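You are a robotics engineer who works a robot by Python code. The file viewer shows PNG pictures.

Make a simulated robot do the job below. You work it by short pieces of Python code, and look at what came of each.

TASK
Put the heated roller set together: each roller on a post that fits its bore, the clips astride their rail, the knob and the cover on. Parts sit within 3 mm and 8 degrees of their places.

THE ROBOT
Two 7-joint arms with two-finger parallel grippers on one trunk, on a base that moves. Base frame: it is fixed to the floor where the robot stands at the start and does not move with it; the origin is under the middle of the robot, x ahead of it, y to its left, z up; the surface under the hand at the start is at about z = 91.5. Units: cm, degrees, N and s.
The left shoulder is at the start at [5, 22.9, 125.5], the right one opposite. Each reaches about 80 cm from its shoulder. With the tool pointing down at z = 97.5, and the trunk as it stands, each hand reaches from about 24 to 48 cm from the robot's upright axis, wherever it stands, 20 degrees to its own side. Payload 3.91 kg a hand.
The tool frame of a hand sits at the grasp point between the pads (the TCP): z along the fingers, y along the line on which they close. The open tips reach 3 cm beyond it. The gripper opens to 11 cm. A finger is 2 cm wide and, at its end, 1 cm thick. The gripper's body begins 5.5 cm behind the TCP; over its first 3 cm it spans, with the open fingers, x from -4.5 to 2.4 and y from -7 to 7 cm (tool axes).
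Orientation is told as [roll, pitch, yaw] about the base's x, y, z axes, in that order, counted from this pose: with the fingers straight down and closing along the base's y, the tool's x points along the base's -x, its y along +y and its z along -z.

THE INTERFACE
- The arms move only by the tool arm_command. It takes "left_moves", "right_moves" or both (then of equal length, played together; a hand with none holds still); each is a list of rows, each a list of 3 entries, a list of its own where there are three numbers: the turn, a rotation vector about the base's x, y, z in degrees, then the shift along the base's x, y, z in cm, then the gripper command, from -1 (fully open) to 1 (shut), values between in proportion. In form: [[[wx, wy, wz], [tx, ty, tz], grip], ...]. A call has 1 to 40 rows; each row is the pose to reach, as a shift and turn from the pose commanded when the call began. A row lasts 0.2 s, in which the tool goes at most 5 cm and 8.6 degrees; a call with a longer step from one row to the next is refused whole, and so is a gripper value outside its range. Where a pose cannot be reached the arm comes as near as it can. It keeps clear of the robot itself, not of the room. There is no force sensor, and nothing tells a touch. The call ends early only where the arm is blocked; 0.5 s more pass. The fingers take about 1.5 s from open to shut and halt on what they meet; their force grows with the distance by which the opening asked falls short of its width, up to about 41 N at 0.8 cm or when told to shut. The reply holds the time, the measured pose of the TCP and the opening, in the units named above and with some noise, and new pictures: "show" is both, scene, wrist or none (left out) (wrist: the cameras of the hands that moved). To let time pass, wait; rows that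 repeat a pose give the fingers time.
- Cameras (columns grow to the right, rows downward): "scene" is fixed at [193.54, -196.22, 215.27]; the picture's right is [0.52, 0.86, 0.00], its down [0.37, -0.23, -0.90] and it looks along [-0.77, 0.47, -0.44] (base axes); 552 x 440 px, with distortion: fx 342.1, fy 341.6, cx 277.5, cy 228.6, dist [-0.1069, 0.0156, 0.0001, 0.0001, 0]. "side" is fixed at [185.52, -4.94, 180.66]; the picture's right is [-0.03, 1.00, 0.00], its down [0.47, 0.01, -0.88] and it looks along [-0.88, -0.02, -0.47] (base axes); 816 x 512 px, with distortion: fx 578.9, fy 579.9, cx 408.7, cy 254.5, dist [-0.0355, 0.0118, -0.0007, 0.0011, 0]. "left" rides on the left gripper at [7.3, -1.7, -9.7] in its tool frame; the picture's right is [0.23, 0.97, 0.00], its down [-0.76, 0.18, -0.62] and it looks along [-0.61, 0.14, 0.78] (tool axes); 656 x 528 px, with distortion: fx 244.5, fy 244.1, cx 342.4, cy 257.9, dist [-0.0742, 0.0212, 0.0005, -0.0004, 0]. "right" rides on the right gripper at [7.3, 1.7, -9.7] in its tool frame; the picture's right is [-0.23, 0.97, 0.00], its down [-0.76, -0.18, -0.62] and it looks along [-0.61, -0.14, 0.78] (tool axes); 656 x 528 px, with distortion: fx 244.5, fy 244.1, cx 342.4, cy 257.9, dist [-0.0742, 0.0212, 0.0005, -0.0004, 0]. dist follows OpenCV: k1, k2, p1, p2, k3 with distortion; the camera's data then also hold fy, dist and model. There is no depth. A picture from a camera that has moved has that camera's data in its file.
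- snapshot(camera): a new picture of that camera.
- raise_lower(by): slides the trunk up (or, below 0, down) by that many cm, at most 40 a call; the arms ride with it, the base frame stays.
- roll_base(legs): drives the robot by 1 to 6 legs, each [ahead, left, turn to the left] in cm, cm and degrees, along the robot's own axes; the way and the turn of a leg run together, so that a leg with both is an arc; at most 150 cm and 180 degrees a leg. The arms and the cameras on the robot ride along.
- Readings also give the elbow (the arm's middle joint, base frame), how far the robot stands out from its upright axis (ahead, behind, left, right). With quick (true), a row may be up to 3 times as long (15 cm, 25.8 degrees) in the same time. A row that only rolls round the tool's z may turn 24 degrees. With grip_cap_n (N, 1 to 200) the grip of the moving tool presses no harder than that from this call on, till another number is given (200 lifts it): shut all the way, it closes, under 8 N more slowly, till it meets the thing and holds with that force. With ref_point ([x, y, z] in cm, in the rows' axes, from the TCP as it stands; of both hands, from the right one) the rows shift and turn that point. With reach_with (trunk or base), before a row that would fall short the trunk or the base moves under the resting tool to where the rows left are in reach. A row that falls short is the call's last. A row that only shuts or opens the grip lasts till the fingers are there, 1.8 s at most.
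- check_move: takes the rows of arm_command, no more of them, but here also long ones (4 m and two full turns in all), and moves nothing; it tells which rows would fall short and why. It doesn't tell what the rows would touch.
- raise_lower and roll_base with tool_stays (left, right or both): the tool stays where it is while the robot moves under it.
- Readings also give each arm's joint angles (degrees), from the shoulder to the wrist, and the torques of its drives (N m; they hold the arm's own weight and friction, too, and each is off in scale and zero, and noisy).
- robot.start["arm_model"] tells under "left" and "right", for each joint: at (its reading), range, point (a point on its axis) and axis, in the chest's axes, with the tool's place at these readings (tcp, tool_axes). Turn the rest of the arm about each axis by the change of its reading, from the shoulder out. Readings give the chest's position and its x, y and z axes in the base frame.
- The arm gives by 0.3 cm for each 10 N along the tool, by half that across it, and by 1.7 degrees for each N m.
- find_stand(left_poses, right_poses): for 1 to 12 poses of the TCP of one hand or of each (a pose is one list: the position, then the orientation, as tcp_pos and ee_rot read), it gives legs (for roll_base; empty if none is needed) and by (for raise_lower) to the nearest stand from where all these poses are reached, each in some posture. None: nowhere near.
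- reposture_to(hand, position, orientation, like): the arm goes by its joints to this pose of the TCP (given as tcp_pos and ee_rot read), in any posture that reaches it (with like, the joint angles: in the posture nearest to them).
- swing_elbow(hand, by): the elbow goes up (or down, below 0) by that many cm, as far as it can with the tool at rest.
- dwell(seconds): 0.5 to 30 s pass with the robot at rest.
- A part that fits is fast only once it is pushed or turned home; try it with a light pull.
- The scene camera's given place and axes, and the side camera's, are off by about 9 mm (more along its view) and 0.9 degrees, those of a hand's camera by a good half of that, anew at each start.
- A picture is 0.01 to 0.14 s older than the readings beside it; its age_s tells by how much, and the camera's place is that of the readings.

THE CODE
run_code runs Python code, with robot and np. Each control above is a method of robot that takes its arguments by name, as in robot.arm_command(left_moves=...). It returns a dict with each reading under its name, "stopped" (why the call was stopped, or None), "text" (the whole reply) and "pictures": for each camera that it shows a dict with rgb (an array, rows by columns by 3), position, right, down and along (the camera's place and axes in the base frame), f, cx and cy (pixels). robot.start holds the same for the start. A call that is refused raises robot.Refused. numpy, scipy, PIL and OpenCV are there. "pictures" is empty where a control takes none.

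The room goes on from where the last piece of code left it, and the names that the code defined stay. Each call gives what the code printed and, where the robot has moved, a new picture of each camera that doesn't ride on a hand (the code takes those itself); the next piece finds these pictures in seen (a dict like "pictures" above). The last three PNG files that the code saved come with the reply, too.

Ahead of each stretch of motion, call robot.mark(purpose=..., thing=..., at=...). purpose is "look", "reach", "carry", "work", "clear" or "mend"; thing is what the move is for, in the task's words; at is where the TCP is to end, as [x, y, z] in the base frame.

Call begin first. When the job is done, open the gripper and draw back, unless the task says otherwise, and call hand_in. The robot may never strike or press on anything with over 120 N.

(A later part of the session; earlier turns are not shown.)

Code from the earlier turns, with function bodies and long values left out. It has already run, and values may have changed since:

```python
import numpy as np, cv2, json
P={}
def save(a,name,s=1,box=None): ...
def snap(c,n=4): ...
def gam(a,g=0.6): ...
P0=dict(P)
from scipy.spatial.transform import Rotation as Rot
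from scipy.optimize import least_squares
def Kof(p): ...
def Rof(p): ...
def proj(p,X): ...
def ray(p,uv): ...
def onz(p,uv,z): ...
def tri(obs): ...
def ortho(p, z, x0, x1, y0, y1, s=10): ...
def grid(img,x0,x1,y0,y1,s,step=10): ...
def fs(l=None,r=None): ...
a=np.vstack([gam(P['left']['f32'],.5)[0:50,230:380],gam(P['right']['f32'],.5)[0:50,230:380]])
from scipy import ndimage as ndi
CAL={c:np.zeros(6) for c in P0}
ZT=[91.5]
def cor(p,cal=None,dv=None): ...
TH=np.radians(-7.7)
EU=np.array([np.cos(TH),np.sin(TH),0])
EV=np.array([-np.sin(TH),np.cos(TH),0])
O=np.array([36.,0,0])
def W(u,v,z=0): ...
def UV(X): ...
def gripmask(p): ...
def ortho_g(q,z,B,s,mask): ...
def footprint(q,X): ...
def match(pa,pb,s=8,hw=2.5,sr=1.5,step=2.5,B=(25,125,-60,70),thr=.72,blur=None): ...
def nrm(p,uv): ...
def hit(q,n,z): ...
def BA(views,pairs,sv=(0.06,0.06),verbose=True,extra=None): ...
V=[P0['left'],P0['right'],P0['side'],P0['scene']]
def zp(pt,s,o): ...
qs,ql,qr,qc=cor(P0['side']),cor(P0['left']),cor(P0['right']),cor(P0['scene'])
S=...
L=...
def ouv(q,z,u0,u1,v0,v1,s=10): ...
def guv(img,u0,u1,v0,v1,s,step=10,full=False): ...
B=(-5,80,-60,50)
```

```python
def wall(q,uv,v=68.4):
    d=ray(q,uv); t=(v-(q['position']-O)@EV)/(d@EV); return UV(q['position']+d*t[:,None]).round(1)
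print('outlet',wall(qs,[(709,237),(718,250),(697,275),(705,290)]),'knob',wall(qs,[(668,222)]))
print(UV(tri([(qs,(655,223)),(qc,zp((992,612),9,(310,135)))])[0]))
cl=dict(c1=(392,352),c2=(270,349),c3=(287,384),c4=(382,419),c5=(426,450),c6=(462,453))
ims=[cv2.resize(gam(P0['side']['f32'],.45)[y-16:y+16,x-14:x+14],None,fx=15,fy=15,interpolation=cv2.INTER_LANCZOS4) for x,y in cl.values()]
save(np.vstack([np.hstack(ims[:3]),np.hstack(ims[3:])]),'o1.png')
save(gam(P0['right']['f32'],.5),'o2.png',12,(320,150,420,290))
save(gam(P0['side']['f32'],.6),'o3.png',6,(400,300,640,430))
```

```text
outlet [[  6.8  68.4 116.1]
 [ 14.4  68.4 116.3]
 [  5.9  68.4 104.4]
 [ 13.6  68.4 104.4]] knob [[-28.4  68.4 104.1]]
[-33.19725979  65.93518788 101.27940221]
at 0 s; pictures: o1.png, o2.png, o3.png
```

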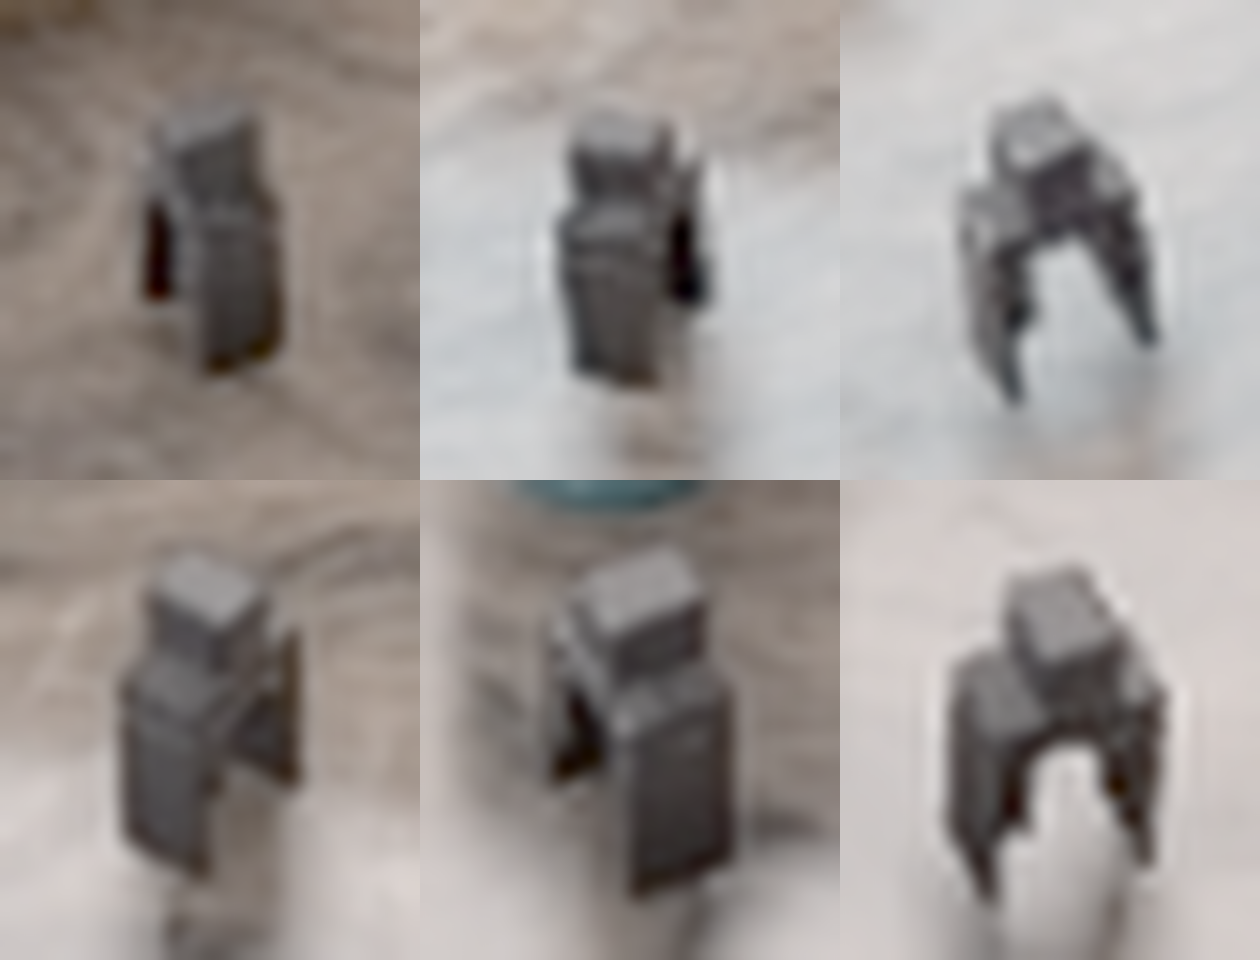

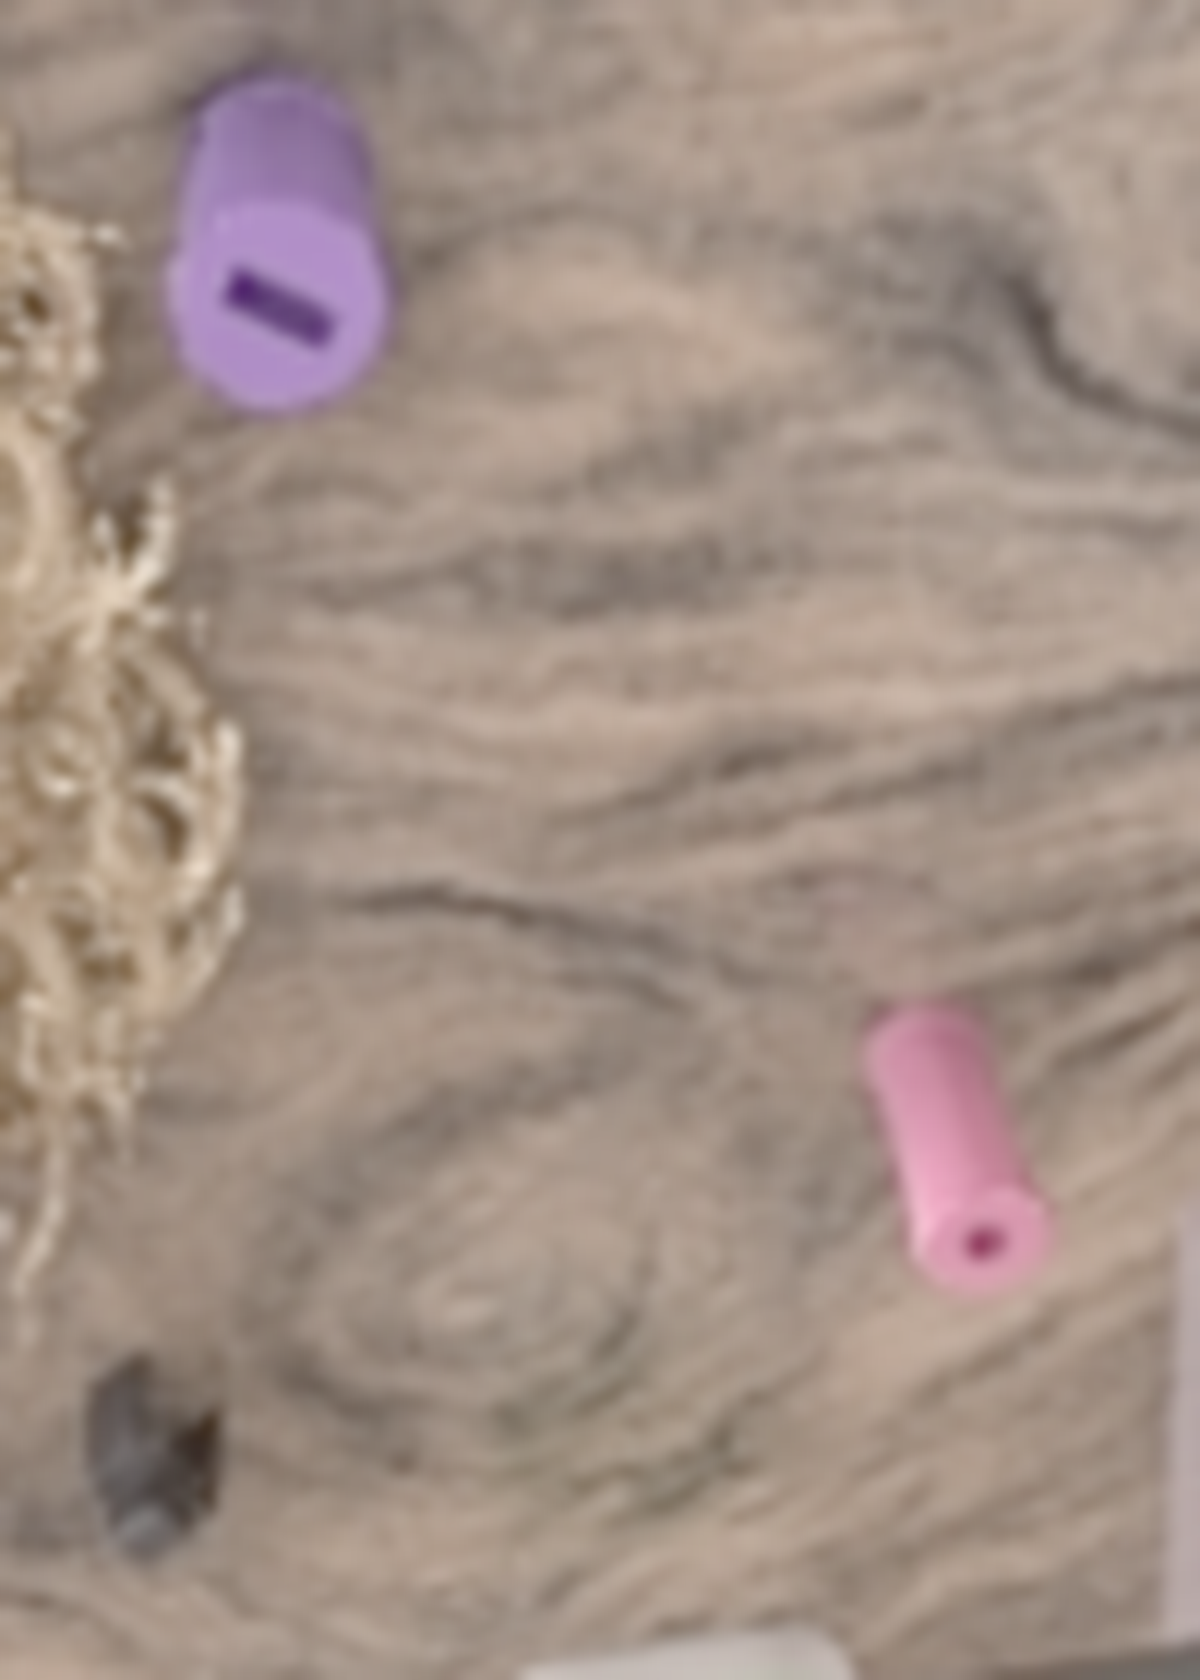

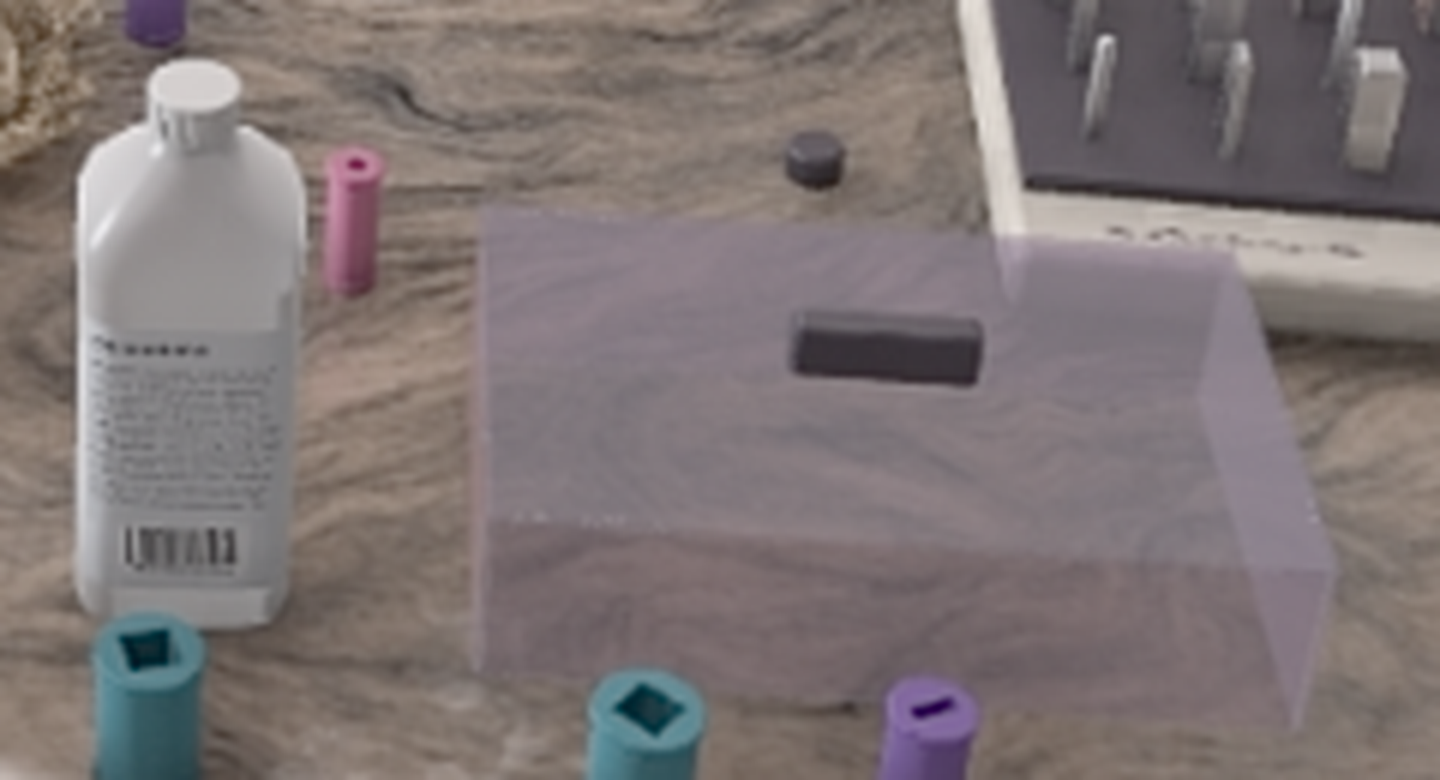

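```python
def cz(k,pt):
    i=list(cl).index(k); x,y=cl[k]; return zp((pt[0]-420*(i%3),pt[1]-480*(i//3)),15,(x-14,y-16))
for k,pts in dict(c1=[(207,375),(145,298),(280,355)],c2=[(655,385),(705,303),(575,370)],c3=[(1018,405),(1155,345)],c4=[(203,878),(297,785),(125,835)],c5=[(635,892),(555,778),(732,860)],c6=[(988,905),(1148,868)]).items():
    X=UV(onz(qs,[cz(k,p) for p in pts],91.54))[:,:2]
    d=X[1]-X[0]; print(k,X.round(1).tolist(),'legs dir',np.degrees(np.arctan2(d[1],d[0])).round(0)%180,np.linalg.norm(d).round(2), np.linalg.norm(X[-1]-X[0]).round(2))
print('bottle cap',UV(tri([(qs,zp((196,85),6,(400,300))),(qc,zp((748,258),8,(350,210)))])[0]))
print('bottle foot',UV(onz(qs,zp([(95,618),(275,628)],6,(400,300)),91.54)),UV(onz(qr,[(364,291),(390,289)],91.54)))
print('bottle shoulder',UV(tri([(qs,zp((80,185),6,(400,300))),(qc,zp((682,310),8,(350,210)))])[0]))
print('cover',UV(tri([(qs,zp((482,517),6,(400,300))),(qc,zp((840,398),8,(350,210)))])[0]),UV(tri([(qs,zp((1336,568),6,(400,300))),(qc,zp((1035,322),8,(350,210)))])[0]),UV(onz(qs,zp([(478,672),(1298,732)],6,(400,300)),91.54)))
print('pur1 top',UV(tri([(qr,zp((278,307),12,(320,150))),(qs,zp((559,170),3,(240,230)))])[0]))
print('pink1 top',UV(tri([(qr,zp((982,1242),12,(320,150))),(qs,zp((356,163),6,(400,300)))])[0]))
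print('faucet',UV(tri([(qs,(88,168)),(qc,zp((340,790),9,(310,135)))])[0]),UV(tri([(qs,(140,295)),(qc,np.array((878,708))/2.6)])[0]))
AM=robot.start['arm_model']['right']; AX=np.array(AM['axis']); AX/=np.linalg.norm(AX,axis=1)[:,None]; PT=np.array(AM['point']); AT=np.array(AM['at']); RG=np.array(AM['range'])
T0=np.eye(4); T0[:3,:3]=np.array(AM['tool_axes']).T; T0[:3,3]=AM['tcp']
def rotm(a,t):
    K=np.array([[0,-a[2],a[1]],[a[2],0,-a[0]],[-a[1],a[0],0]]); return np.eye(3)+np.sin(t)*K+(1-np.cos(t))*K@K
def fk(q):
    R=np.eye(3); t=np.zeros(3); pts=[]; axs=[]
    for i in range(7):
        pts.append(R@PT[i]+t); axs.append(R@AX[i])
        Ri=rotm(AX[i],np.radians(q[i]-AT[i])); t=t+R@(PT[i]-Ri@PT[i]); R=R@Ri
    return R@T0[:3,3]+t,R@T0[:3,:3],np.array(pts),np.array(axs)
for e in [2,10,20,30,40,60,90,120,144]:
    q=AT.copy(); q[3]=e; p,R,pts,_=fk(q); print(e,np.linalg.norm(pts[5]-pts[1]).round(1),end='; ')
print(fk(np.zeros(7))[:3])
```

```text
c1 [[38.8, -7.7], [37.1, -9.0], [38.1, -6.6]] legs dir 38.0 2.26 1.29
c2 [[43.2, -36.8], [41.0, -36.7], [43.0, -38.2]] legs dir 0.0 2.19 1.44
c3 [[55.0, -29.0], [53.3, -27.5]] legs dir 136.0 2.27 2.27
c4 [[61.4, -5.4], [59.5, -4.5], [60.8, -6.7]] legs dir 155.0 2.19 1.39
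c5 [[68.3, 5.0], [66.5, 3.7], [67.5, 6.2]] legs dir 37.0 2.18 1.4
c6 [[68.2, 11.2], [67.2, 13.2]] legs dir 116.0 2.23 2.23
bottle cap [ 49.05619937   3.17412574 113.13855072]
bottle foot [[52.32661069  0.41659809 91.54      ]
 [51.70696104  7.01873256 91.54      ]] [[47.41727631 -0.34069264 91.54      ]
 [47.31896464  6.72571746 91.54      ]]
bottle shoulder [ 47.44017057  -1.03220616 107.84753299]
cover [53.09099624 14.1981933  99.12105798] [50.06493272 43.73509865 98.36193376] [[52.7195082  14.52197205 91.54      ]
 [50.86033057 43.53634755 91.54      ]]
pur1 top [12.8731761  -2.9581277  97.53838295]
pink1 top [30.39916078  7.73005531 97.54225814]
faucet [ 44.87792895 -72.19502131 138.80872667] [ 39.48454066 -71.55094375 103.53045498]
2 61.1; 10 61.1; 20 60.8; 30 60.0; 40 58.7; 60 54.8; 90 46.0; 120 34.0; 144 22.7; (array([  4.99662277, -22.91432512, -79.997672  ]), array([[-1.00000051, -0.00007459, -0.00020907],
       [-0.00007469,  1.00000042,  0.00001141],
       [ 0.00020925,  0.00001188, -1.00000012]]), array([[  5.        , -16.46      ,   0.        ],
       [  5.        , -22.9       ,   0.        ],
       [  4.99547145, -22.9059659 ,  -9.29963676],
       [  7.00121008, -22.90503481, -30.99982136],
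       [  4.99661221, -22.90959324, -40.60185066],
       [  4.99316415, -22.90994746, -60.99766856],
       [  4.99269781, -22.91718575, -66.49767287]]))
at 0 s; pictures: none, as the robot has not moved
```

```python
ZR=97.54
RO=dict(pur1=(12.9,-2.95),pur2=(6.8,-52.0),pur3=(55,-22),pur4=(58.9,29.6),pink1=(30.4,7.7),pink2=(39.4,-15),pink3=(37.4,-20.7),pink4=(12.9,-41.5),teal1=(27.4,-40.1),teal2=(66.7,-10.8),teal3=(59.9,3.4),teal4=(59.9,20.2))
def tiles(ims,n):
    while len(ims)%n: ims=ims+[np.zeros_like(ims[0])]
    return np.vstack([np.hstack(ims[i:i+n]) for i in range(0,len(ims),n)])
ims=[];ims2=[]
for k,(u,v) in RO.items():
    B=(u-3,u+3,v-3,v+3)
    for q,l in((qs,ims),(qr,ims2)):
        a=guv(gam(ouv(q,ZR,*B,s=55),.7),*B,55,1)[:328,:328].copy(); cv2.putText(a,k,(130,320),0,.8,(255,255,255),2); l.append(a)
save(tiles(ims,4),'o1.png'); save(tiles(ims2,4),'o2.png')
```

```text
at 0 s; pictures: o1.png, o2.png
```

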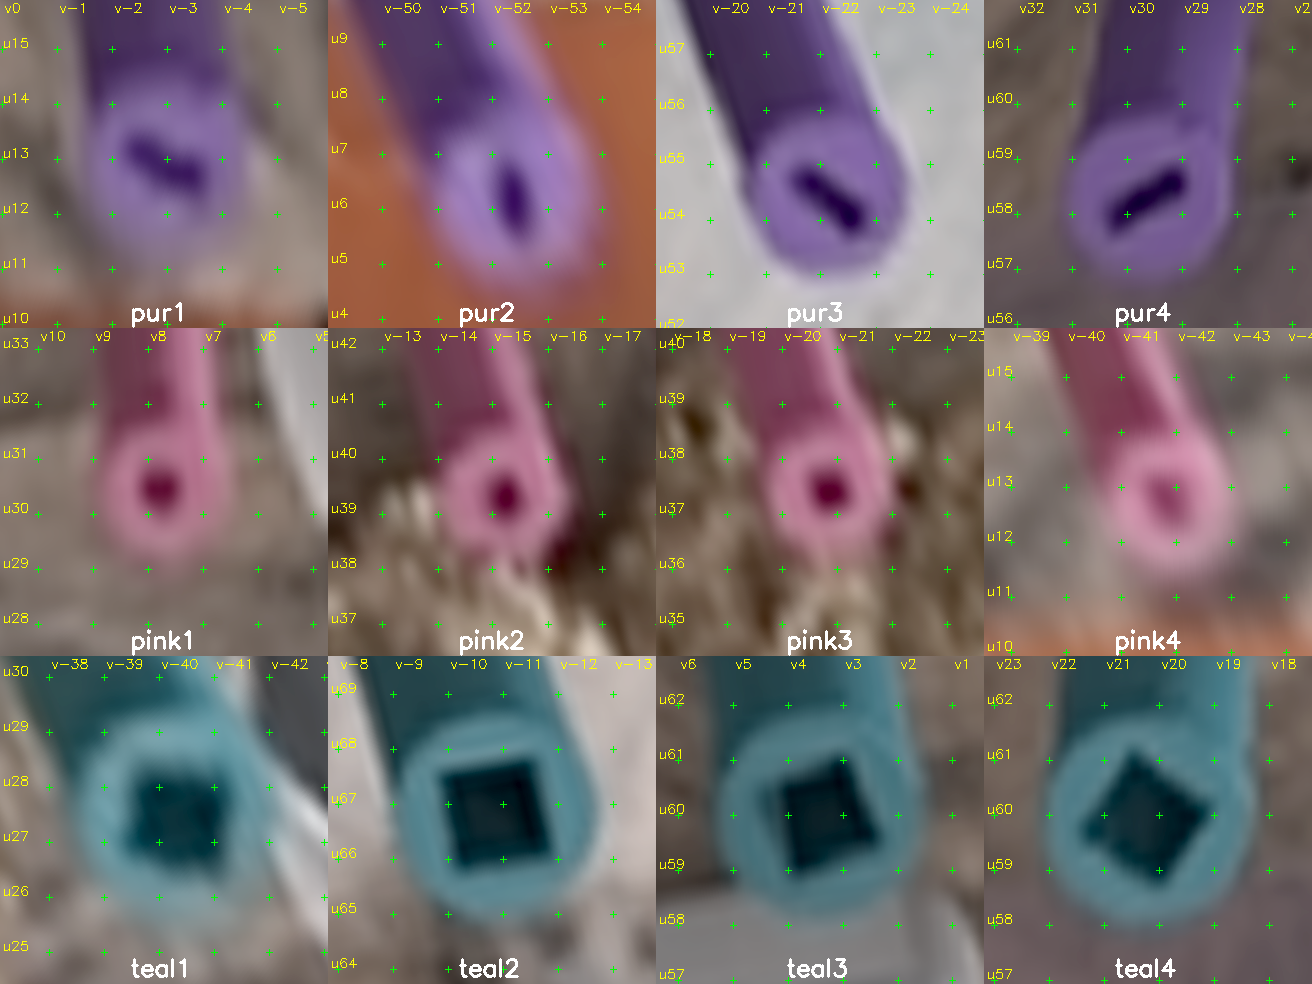

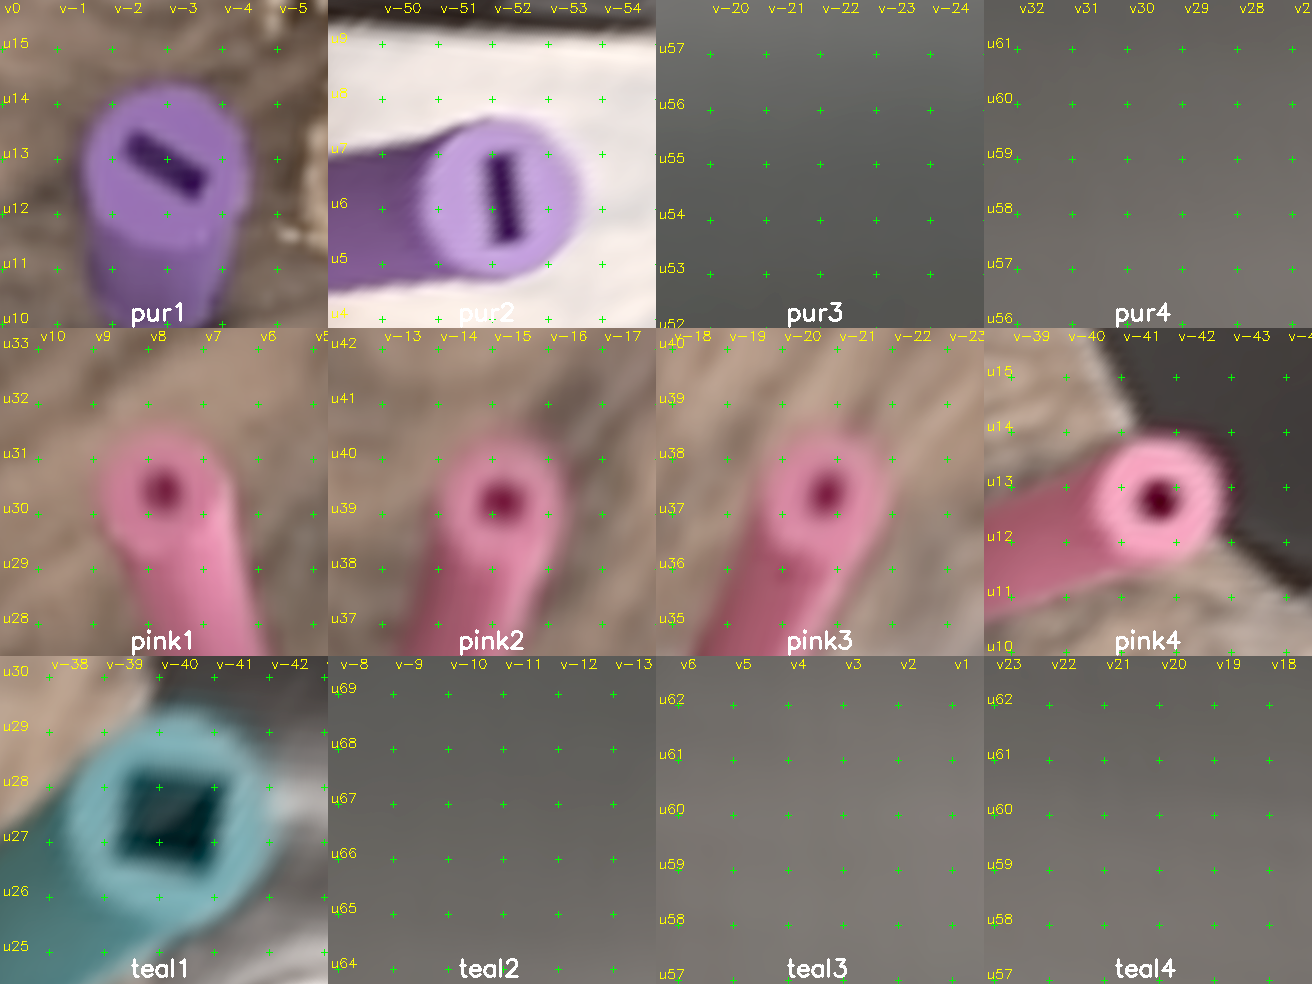

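```python
M_=np.array([EU,EV,[0,0,1.]])   # world->uv rotation
def cuv(p,**kw):
    q=cor(p,**kw); q['position']=UV(q['position'])
    for k in('right','down','along'): q[k]=M_@q[k]
    return q
def Rz(a): return Rot.from_euler('z',a,degrees=True).as_matrix()
def edge_meas(q,X,T,R,chan=None):
    a=proj(q,X); b=proj(q,X+0.01*T); t=b-a; t/=np.linalg.norm(t,axis=1)[:,None]+1e-12; n=np.c_[t[:,1],-t[:,0]]
    ds=np.arange(-R-1.5,R+1.51,.25); img=q.get('f32',q['rgb']).astype(np.float32); prof=0
    for o in(-.7,0,.7):
        pts=(a+o*t)[:,None,:]+ds[None,:,None]*n[:,None,:]
        prof=prof+cv2.remap(img,pts[...,0].astype(np.float32),pts[...,1].astype(np.float32),cv2.INTER_CUBIC)/3
    Y=prof@np.array([.299,.587,.114]); C=prof-Y[...,None]
    gy=ndi.gaussian_filter1d(Y,1.6,axis=1,order=1)*4; gc=ndi.gaussian_filter1d(C,2.4,axis=1,order=1)*4
    g=np.sqrt(gy**2+0.25*(gc**2).sum(2)); w=g*np.exp(-.5*(ds/(R*.9))**2)*(abs(ds)<=R)
    pk=np.zeros_like(g,bool); pk[:,1:-1]=(g[:,1:-1]>=g[:,:-2])&(g[:,1:-1]>g[:,2:])
    i=(w*pk).argmax(1).clip(1,len(ds)-2); r=np.arange(len(X)); g0,g1,g2=g[r,i-1],g[r,i],g[r,i+1]
    d=ds[i]+.25*np.clip(.5*(g0-g2)/(g0-2*g1+g2-1e-9),-1,1); ok=pk[r,i]&(abs(ds[i])<=R)
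    H,Wd=img.shape[:2]; ok&=(a[:,0]>3)&(a[:,0]<Wd-4)&(a[:,1]>3)&(a[:,1]<H-4)
    if 'mask' in q: ok&=q['mask'][a[:,1].round().astype(int).clip(0,H-1),a[:,0].round().astype(int).clip(0,Wd-1)]>0
    return a+d[:,None]*n,n,ok*np.clip((g1-1.5)/8,0,1)
def fit_edges(qs_,model,x0,sig,Rs=(5,3,2,1.5,1.5),xp=None):
    if isinstance(qs_,dict): qs_=[qs_]
    x=np.array(x0,float); xp=x.copy() if xp is None else np.array(xp,float); sig=np.array(sig,float)
    for R in Rs:
        xv=x.copy(); ms=[]
        for q in qs_:
            X,T,w=model(x,q,xv); m,n,wt=edge_meas(q,X,T,R); ms.append((m,n,wt*w))
        def f(y,raw=False):
            rs=[]
            for q,(m,n,w) in zip(qs_,ms):
                e=((proj(q,model(y,q,xv)[0])-m)*n).sum(1)
                if raw: rs.append(e[w>.3]); continue
                c=max(.35,R*.2); rs.append(w*np.sign(e)*c*np.sqrt(np.log1p((e/c)**2))/.45)
            return np.concatenate(rs if raw else rs+[(y-xp)/sig])
        s=least_squares(f,x,x_scale=np.minimum(sig,1)); x=s.x
    e=f(x,True); sd=np.sqrt(np.diag(np.linalg.inv(s.jac.T@s.jac)))
    return x,sd,(len(e),float(np.median(abs(e)).round(2)) if len(e) else None)
def seg(a,b,n,m=.15):
    a,b=np.array(a,float),np.array(b,float); t=np.linspace(m,1-m,n)[:,None]; d=(b-a)/np.linalg.norm(b-a)
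    return a+t*(b-a),np.tile(d,(n,1))
def circ(r,z,ang): return np.c_[r*np.cos(ang),r*np.sin(ang),np.full(len(ang),z)],np.c_[-np.sin(ang),np.cos(ang),0*ang]
DIM=dict(pur=dict(r=1.48,rb=1.37,a=1.7,b=.55),pin=dict(r=1.2,rb=1.09,a=.76,b=.76),tea=dict(r=1.88,rb=1.77,a=1.75,b=1.75)); HR=6.0
def rollR(x): return Rot.from_rotvec(np.radians([x[4],x[5],0])).as_matrix()@Rz(x[3])
def roller_model(kind,body=True,free=False):
    def model(x,q,xv):
        D=dict(DIM[kind]); H=HR
        if free: D.update(r=x[6],rb=x[7],a=x[8],b=x[9]); H=x[10]
        parts=[circ(D['r'],0,np.linspace(0,2*np.pi,36,endpoint=False))]; w=[np.ones(36)*.8]
        if kind=='pin': parts.append(circ(D['a']/2,0,np.linspace(0,2*np.pi,16,endpoint=False))); w.append(np.ones(16))
        else:
            a,b=D['a']/2,D['b']/2; c=[(a,b,0),(-a,b,0),(-a,-b,0),(a,-b,0)]
            for i in range(4):
                n=9 if (i%2==0 or kind=='tea') else 3; parts.append(seg(c[i],c[(i+1)%4],n,.12 if n>3 else .3)); w.append(np.ones(n))
        if body:
            cl_=rollR(xv).T@(q['position']-xv[:3]); az=np.arctan2(cl_[1],cl_[0]); dist=np.hypot(cl_[0],cl_[1])
            if dist>DIM[kind]['r']*1.6:
                h=np.arccos(DIM[kind]['rb']/dist)
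                for sgn in(-1,1):
                    e=D['rb']*np.array([np.cos(az+sgn*h),np.sin(az+sgn*h)]); parts.append(seg([*e,-1.2],[*e,-H+.6],14,0)); w.append(np.ones(14)*.7)
                parts.append(circ(D['r'],-H,az+np.linspace(-h*.75,h*.75,14))); w.append(np.ones(14)*.7)
        R=rollR(x); X=np.vstack([p[0] for p in parts])@R.T+x[:3]; T=np.vstack([p[1] for p in parts])@R.T
        return X,T,np.concatenate(w)
    return model
def overlay(q,X,size=600,pad=10,g=.65,col=(0,255,0),box=None):
    a=proj(q,X); c=(a.min(0)+a.max(0))/2; h=(a.max(0)-a.min(0)).max()/2+pad
    if box is not None: c=np.array(box[:2],float); h=box[2]
    s=size/(2*h); A=np.array([[s,0,size/2-s*c[0]],[0,s,size/2-s*c[1]]])
    im=cv2.warpAffine(gam(q.get('f32',q['rgb']),g),A,(size,size),flags=cv2.INTER_CUBIC)
    for p in a@A[:,:2].T+A[:,2]:
        if abs(p).max()<5000: cv2.circle(im,(int(p[0]*16),int(p[1]*16)),18,col,-1,cv2.LINE_AA,4)
    return im
us_,ur_=cuv(P0['side']),cuv(P0['right'])
Y0=dict(pur1=60,pur2=10,pur3=48,pur4=-60,teal1=-10,teal2=10,teal3=20,teal4=-35)
RO.update(pur2=(6.2,-52.2),pur3=(54.35,-22.2),pur4=(58.2,29.65),pink4=(12.75,-41.7))
RP={};ims=[]
for k,(u,v) in RO.items():
    vs=[us_]+([ur_] if u<45 else []); m=roller_model(k[:3],False)
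    x,sd,e=fit_edges(vs,m,[u,v,ZR,Y0.get(k,0),0,0],[.5,.5,.02,15,.01,.01],Rs=(2,1.5,1.2,1)); RP[k]=x
    print(k,x[:4].round(2),sd[:4].round(2),e); ims.append(overlay(vs[-1],m(x,vs[-1],x)[0],300,4))
save(tiles(ims,4),'o1.png')

# ---------- motion helpers (uv frame)
R0=np.diag([-1.,1,-1])
def toolR(phi,th=0):
    e=np.array([np.cos(np.radians(phi)),np.sin(np.radians(phi)),0]); k=np.array([0,0,1.]); s,c=np.sin(np.radians(th)),np.cos(np.radians(th))
    z=s*e-c*k; x=c*e+s*k; return np.c_[x,np.cross(z,x),z]
ST={}
def upd(r):
    ST['r']={k:v for k,v in r.items() if k!='pictures'}
    ST['p']=UV(np.array(r['right_tcp_pos'])); ST['R']=M_@Rot.from_euler('xyz',r['right_ee_rot'],degrees=True).as_matrix()@R0
    ST['q']=np.array(r['right_joint angles']); b=r['robot x, y, heading']; ST['b']=np.r_[UV(np.array([b[0],b[1],0]))[:2],b[2]-np.degrees(TH)]
    ST['c']=UV(np.array(r['chest position'])); ST['w']=r['right_grip_width']
upd(robot.start); ST['cp']=ST['p'].copy(); ST['cR']=ST['R'].copy(); ST['g']=-1.
def phith(R): 
    ph=np.degrees(np.arctan2(-R[0,1],R[1,1]))+180; ph=(ph+180)%360-180
    e=np.array([np.cos(np.radians(ph)),np.sin(np.radians(ph)),0]); return round(ph,2),round(np.degrees(np.arctan2(R[:,2]@e,-R[2,2])),2),round(np.degrees(np.arcsin(R[2,1])),2)
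def show():
    r=ST['r']; print('t',r['t'],'stopped',r['stopped'],'| tcp',ST['p'].round(2),phith(ST['R']),'w',ST['w'],'| cmd',ST['cp'].round(2),phith(ST['cR']))
    print('  base',ST['b'].round(1),'chest',ST['c'].round(1),'q',ST['q'],'elbow',UV(np.array(r['right_elbow'])).round(1),'tq',r['right_joint torques'])
show(); print(phith(toolR(33,12)))
```

```text
pur1 [12.86 -2.98 97.54 58.81] [0.02 0.02 0.02 2.57] (120, 0.16)
pur2 [  6.2  -52.24  97.52   7.98] [0.02 0.03 0.02 3.27] (120, 0.25)
pur3 [ 54.4  -22.14  97.54  54.22] [0.04 0.03 0.02 3.84] (60, 0.1)
pur4 [ 58.3   29.61  97.54 -59.95] [0.03 0.03 0.02 3.58] (60, 0.08)
pink1 [30.41  7.71 97.53 -2.92] [0.03 0.03 0.02 3.66] (97, 0.17)
pink2 [ 39.25 -15.21  97.52   2.41] [0.03 0.02 0.02 3.06] (102, 0.13)
pink3 [ 37.38 -20.85  97.52  -2.54] [0.03 0.02 0.02 2.79] (103, 0.13)
pink4 [ 12.77 -41.72  97.54  -1.29] [0.02 0.03 0.02 2.35] (104, 0.16)
teal1 [ 27.44 -40.26  97.54 -10.01] [0.02 0.02 0.01 2.61] (144, 0.14)
teal2 [ 66.79 -10.85  97.54  10.21] [0.03 0.02 0.02 2.73] (72, 0.19)
teal3 [59.98  3.4  97.54 23.62] [0.03 0.02 0.02 2.67] (72, 0.09)
teal4 [ 59.9   20.23  97.54 -34.68] [0.03 0.02 0.02 2.89] (71, 0.17)
t 0.0 stopped None | tcp [  5.98  -2.14 127.85] (np.float64(-172.3), np.float64(0.0), np.float64(0.0)) w 11.01 | cmd [  5.98  -2.14 127.85] (np.float64(-172.3), np.float64(0.0), np.float64(0.0))
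  base [-35.7  -4.6   7.8] chest [-35.8  -4.8 125.6] q [ 111.9   17.   -78.8   87.6  -68.8  107.6 -103.9] elbow [  1.  -30.1 137. ] tq [12.96, 1.52, 5.99, -1.14, 0.1, -0.05, 0.03]
(np.float64(33.0), np.float64(12.0), np.float64(0.0))
at 0 s; pictures: o1.png
```

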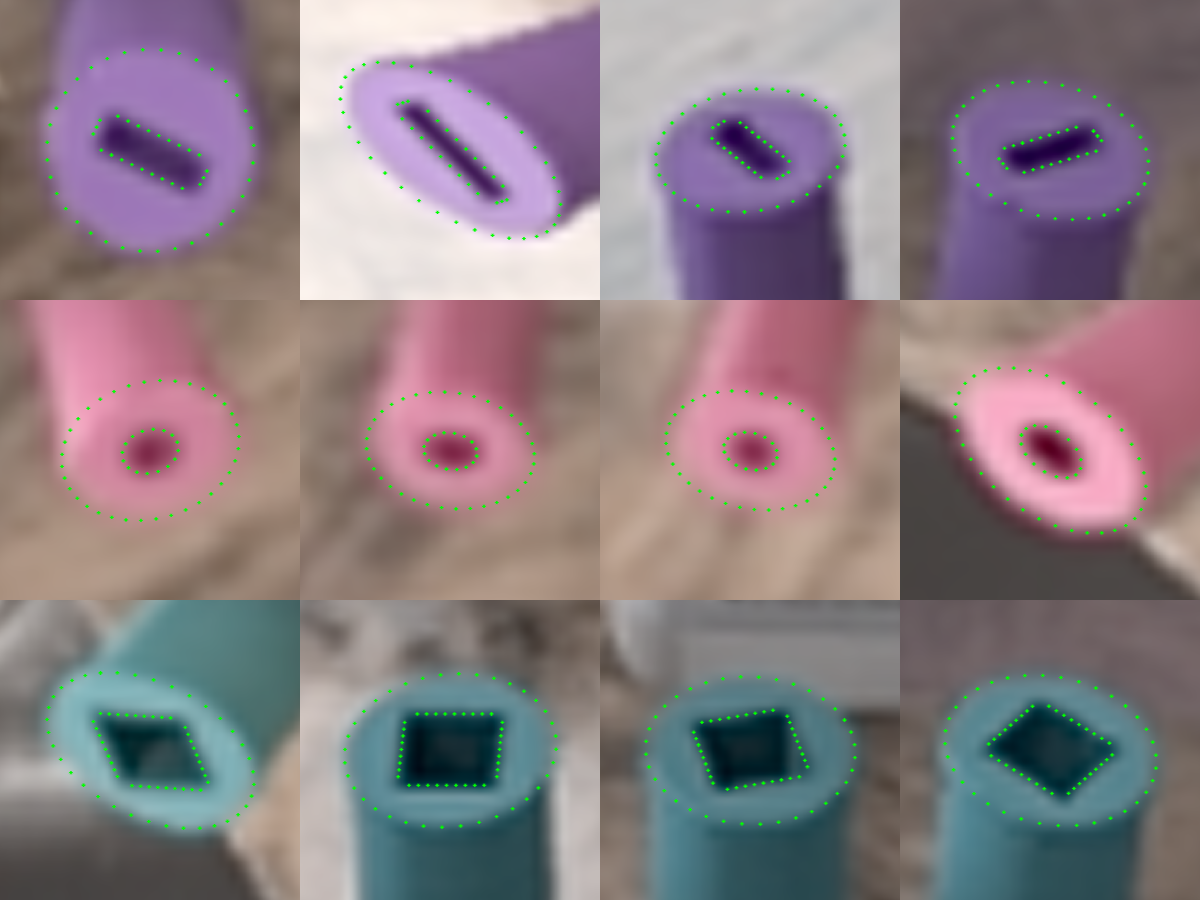

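```python
CP=dict(c1=(37.6,-7.8,38),c2=(42.0,-37.4,-4),c3=(53.7,-28.75,136),c4=(60.15,-5.6,155),c5=(67.0,4.9,37),c6=(67.1,11.9,116))
def sbox(X,c,h,yaw=0):
    d=abs((X-c)@Rz(yaw))-h; return np.linalg.norm(np.maximum(d,0),axis=1)+np.minimum(d.max(1),0)
def scyl(X,u,v,r,z1):
    d=np.c_[np.hypot(X[:,0]-u,X[:,1]-v)-r,X[:,2]-z1]; return np.linalg.norm(np.maximum(d,0),axis=1)+np.minimum(d.max(1),0)
OB={}
OB['table']=lambda X:sbox(X,[47,-50,45.75],[47.3,130,45.8])
OB['wall']=lambda X:np.minimum(68.3-X[:,1],sbox(X,[10,68.3,110.3],[4.5,.9,6.5]))
OB['bottle']=lambda X:np.minimum.reduce([sbox(X,[49.7,3.3,100],[2.7,4,8.3]),sbox(X,[49.5,3.3,100],[2.2,3,10]),scyl(X,49.3,3.2,1.9,113.3)])
OB['dropper']=lambda X:np.minimum(scyl(X,52,-12.4,2.1,95.5),scyl(X,52,-12.4,1.4,100))
OB['wig']=lambda X:np.minimum(scyl(X,18.5,-20.5,15.5,96.5),scyl(X,18.5,-20.5,11,103))
OB['cover']=lambda X:np.minimum(sbox(X,[42.4,28.5,95],[9.5,14.8,4],-3.5),sbox(X,[42.4,28.5,97],[1,3.5,4.2],-3.5))
OB['faucet']=lambda X:sbox(X,[49,-72,115],[12,2.8,25])
OB['base']=lambda X:sbox(X,[16.2,49.4,93],[12,15.8,2.35],1.7)
OB['rail']=lambda X:sbox(X,[14.4,61,95],[8.5,.9,3.5],1.7)
def setroller(k,u,v,z): OB[k]=lambda X,u=u,v=v,z=z,r=DIM[k[:3]]['r']:scyl(X,u,v,r,z)
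for k,x in RP.items(): setroller(k,*x[:3])
for k,c in CP.items(): OB[k]=lambda X,c=c:sbox(X,[c[0],c[1],93],[1.2,.75,2.7],c[2])
POST={r+str(j+1):np.array([14.8,38.15])+Rz(1.7)[:2,:2]@[5.6*(i-1),5.6*j] for i,r in enumerate('ABC') for j in range(4)}
for k,c in POST.items(): OB[k]=lambda X,c=c:scyl(X,c[0],c[1],1.0,100.7)
def boxpts(x,y,z,d=1.0):
    g=[np.linspace(a,b,max(2,int(np.ceil((b-a)/d))+1)) for a,b in(x,y,z)]; G=np.stack(np.meshgrid(*g,indexing='ij'),-1)
    m=np.ones(G.shape[:3],bool); m[1:-1,1:-1,1:-1]=False; return G[m]
def handpts(w):
    h=w/2; L=[boxpts((-2.4,2.4),(-5.9,5.9),(-11,-5.5),1.2),boxpts((-4.5,-2.4),(-1.8,1.8),(-9,-5.5),1.2),boxpts((2.4,9.5),(-.8,4.2),(-13,-8.5),1.2)]
    for s in(-1,1):
        L+=[boxpts((-1,1),sorted((s*h,s*(h+1))),(.5,3),.7),boxpts((-1,1),sorted((s*h,s*(h+1.6))),(-5.5,.5),.8),boxpts((-2,2),sorted((s*h,s*(h+1.9))),(-8,-5.5),1.2)]
    return np.vstack(L)
def ikstep(q,p,R,b,cz,n=30):
    Rb=Rz(b[2]); pc=Rb.T@(p-[b[0],b[1],cz]); Rc=Rb.T@R; q=q.copy()
    for it in range(n):
        t,Rt,pts,ax=fk(q); e=np.r_[pc-t,20*Rot.from_matrix(Rc@Rt.T).as_rotvec()]
        if np.linalg.norm(e)<.02: break
        J=np.vstack([np.cross(ax,t-pts).T,20*ax.T]); wq=np.clip(np.minimum(q-RG[:,0],RG[:,1]-q)/15,.03,1)
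        dq=wq*(J.T@np.linalg.solve((J*wq)@J.T+1.0*np.eye(6),e)); q=np.clip(q+np.degrees(dq)*min(1,.3/abs(dq).max()),RG[:,0]+1,RG[:,1]-1)
    return q,np.linalg.norm(e)
def armspheres(q,b,cz):
    pts=fk(q)[2]@Rz(b[2]).T+[b[0],b[1],cz]; t=fk(q)[0]@Rz(b[2]).T+[b[0],b[1],cz]
    L=np.linspace(0,1,12)[:,None]; w=pts[5]
    C=np.vstack([pts[1]+L*(pts[3]-pts[1]),pts[3]+L*(w-pts[3]),w+L[::3]*(t-w)*.5])
    r=np.r_[9,8,6,np.full(9,5),5,5,np.full(9,3.6),4.6,4.6,3.6,3.3,3.3]; return C,r,pts
def clear(p,R,w,q=None,b=None,cz=None,skip=(),held=None):
    X=handpts(w)@R.T+p; r=np.zeros(len(X))
    if held is not None: X=np.vstack([X,held@R.T+p]); r=np.zeros(len(X))
    if q is not None: C,rr,_=armspheres(q,b,cz); X=np.vstack([X,C]); r=np.r_[r,rr]
    return {k:float((f(X)-r).min()) for k,f in OB.items() if k not in skip}
def path(vias,vmax=4.4,wmax=8.0,acc=.42,blend=3.0,start=None):
    """vias: rows of u,v,z,phi,tilt (phi unwrapped from the commanded one). gives poses per row"""
    s0=np.r_[ST['cp'],ST['ph'],ST['th']] if start is None else np.array(start,float)
    Pn=np.vstack([s0,np.array(vias,float)])
    def dist(d): return np.maximum(np.linalg.norm(d[...,:3],axis=-1)/vmax,np.hypot(d[...,3],d[...,4])/wmax)
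    pts=[Pn[0]]; bl=np.broadcast_to(blend,(max(len(Pn)-2,0),))
    for i in range(1,len(Pn)-1):
        a,b,c=Pn[i-1:i+2]; fa=min(.5 if i>1 else .9,bl[i-1]/max(np.linalg.norm((b-a)[:3]),1e-6)); fc=min(.5 if i<len(Pn)-2 else .9,bl[i-1]/max(np.linalg.norm((c-b)[:3]),1e-6))
        A=b+(a-b)*fa; C=b+(c-b)*fc
        for t in np.linspace(0,1,15): pts.append((1-t)**2*A+2*t*(1-t)*b+t*t*C)
    pts.append(Pn[-1]); pts=np.array(pts); s=np.r_[0,np.cumsum(dist(np.diff(pts,axis=0)))]; Lh=s[-1]
    for n in range(1,200):
        k=np.arange(n); v=np.minimum(1,np.minimum((k+1)*acc,(n-k)*acc*.8))
        if v.sum()>=Lh: break
    ss=np.cumsum(v)/v.sum()*Lh
    return np.stack([np.interp(ss,s,pts[:,j]) for j in range(5)],1)
def torows(ps,ws):
    ws=np.broadcast_to(ws,(len(ps),)); rows=[]
    for x,w in zip(ps,ws):
        rv=Rot.from_matrix(M_.T@toolR(x[3],x[4])@ST['cR'].T@M_).as_rotvec(degrees=True)
        rows.append([rv.round(3).tolist(),(M_.T@(x[:3]-ST['cp'])).round(3).tolist(),float(np.clip(1-w/5.5,-1,1))])
    return rows
def sim(ps,ws,skip=(),held=None,q=None,b=None,cz=None,pr=True):
    q=ST['q'].copy() if q is None else q; b=ST['b'] if b is None else b; cz=ST['c'][2] if cz is None else cz
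    ws=np.broadcast_to(ws,(len(ps),)); best={}; em=0
    for i,(x,w) in enumerate(zip(ps,ws)):
        R=toolR(x[3],x[4]); q,e=ikstep(q,x[:3],R,b,cz); em=max(em,e)
        for k,d in clear(x[:3],R,w,q,b,cz,skip,held).items():
            if d<best.get(k,(99,))[0]: best[k]=(round(d,1),i)
    if pr: print('sim n',len(ps),'err',round(em,2),'q',q.round(0),'elbow',armspheres(q,b,cz)[2][3].round(0),sorted([(v[0],k,v[1]) for k,v in best.items()])[:5])
    return q,em,best
def chk(ps,ws):
    r=robot.check_move(right_moves=torows(ps[:40],np.broadcast_to(ws,(len(ps),))[:40])); return r['text']
def go(ps,ws,**kw):
    ws=np.broadcast_to(ws,(len(ps),))
    for i in range(0,len(ps),40):
        r=robot.arm_command(right_moves=torows(ps[i:i+40],ws[i:i+40]),**kw); upd(r); x=ps[i:i+40][-1]
        ST['cp']=x[:3].copy(); ST['ph'],ST['th']=x[3],x[4]; ST['cR']=toolR(x[3],x[4]); ST['cw']=ws[i:i+40][-1]
        if r['stopped'] or np.linalg.norm(ST['p']-ST['cp'])>.6: print('!!',r['text']); show(); return False
    show(); return True
def mark(purpose,thing,p): robot.mark(purpose=purpose,thing=thing,at=W(p[0],p[1],p[2]).round(1).tolist())
ST['ph'],ST['th']=187.7,0.; ST['cR']=toolR(187.7); ST['cw']=11.
x=RP['pur2']
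ps=path([[x[0],x[1]+6,110,105,0],[x[0],x[1],103.5,98,0]],blend=10); ws=np.linspace(11,6,len(ps)); sim(ps,ws); print(chk(ps,ws))
print(ps.round(1))
```

```text
sim n 15 err 0.0 q [ 91.  93. -97.  99. -91.  85. -84.] elbow [-23. -57. 125.] [(3.4, 'pur2', 14), (7.8, 'pink4', 12), (9.0, 'table', 14), (9.1, 'wig', 8), (17.7, 'teal1', 11)]
every row is in reach
[[  6.   -3.8 127.2 184.6   0. ]
 [  6.   -7.1 125.8 178.4   0. ]
 [  6.  -11.  124.3 171.1   0. ]
 [  6.  -14.9 122.7 163.7   0. ]
 [  6.1 -18.8 121.1 156.4   0. ]
 [  6.1 -22.8 119.5 149.    0. ]
 [  6.1 -26.7 117.9 141.7   0. ]
 [  6.1 -30.6 116.3 134.3   0. ]
 [  6.1 -34.5 114.7 127.    0. ]
 [  6.2 -38.4 113.1 119.6   0. ]
 [  6.2 -42.2 111.3 112.8   0. ]
 [  6.2 -45.9 109.1 106.8   0. ]
 [  6.2 -49.2 106.5 101.8   0. ]
 [  6.2 -51.3 104.5  99.1   0. ]
 [  6.2 -52.2 103.5  98.    0. ]]
at 0 s; pictures: scene, side
```

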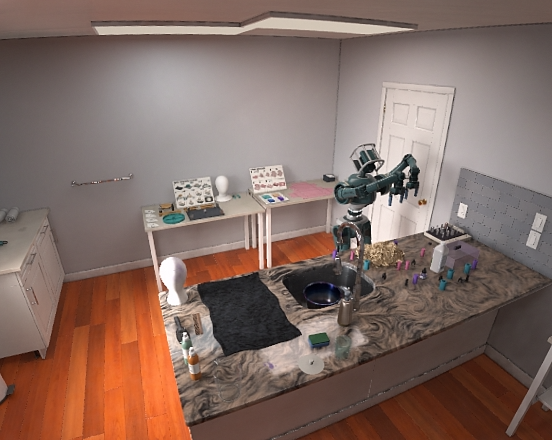

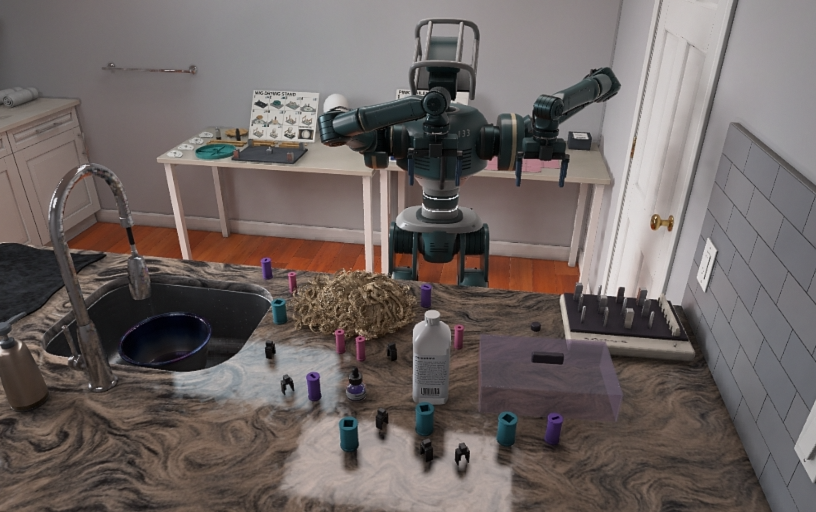

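```python
mark('reach','purple roller',[x[0],x[1],97.0])
go(ps,ws)
VW={}
def shot(name,n=3):
    p=snap('right',n); p['cam']='right'; p['st']={k:(v.copy() if hasattr(v,'copy') else v) for k,v in ST.items()}; VW[name]=p; return p
p=shot('pur2_pre')
TC=np.array([7.3,1.7,-9.7])
q=cuv(p,cal=np.zeros(6)); print('cam in tool',(ST['R'].T@(q['position']-ST['p'])).round(3),(ST['R'].T@np.array([q['right'],q['down'],q['along']]).T).T.round(4))
save(gam(p['rgb'],.75),'o1.png',1.6)
```

```text
t 3.5 stopped None | tcp [  5.95 -52.36 103.7 ] (np.float64(98.0), np.float64(0.2), np.float64(0.1)) w 6.04 | cmd [  6.2  -52.24 103.5 ] (np.float64(98.0), np.float64(0.0), np.float64(0.0))
  base [-35.7  -4.6   7.8] chest [-35.8  -4.9 125.4] q [  97.9   93.7 -102.4   99.7  -91.    85.7  -84.2] elbow [-23.5 -57.6 125.1] tq [6.12, -0.76, 6.69, 0.48, -0.02, 0.05, 0.07]
cam in tool [ 7.364  1.845 -9.601] [[-0.228   0.9736  0.003 ]
 [-0.7609 -0.1763 -0.6244]
 [-0.6074 -0.1447  0.7811]]
at 4 s; pictures: scene, side, o1.png
```

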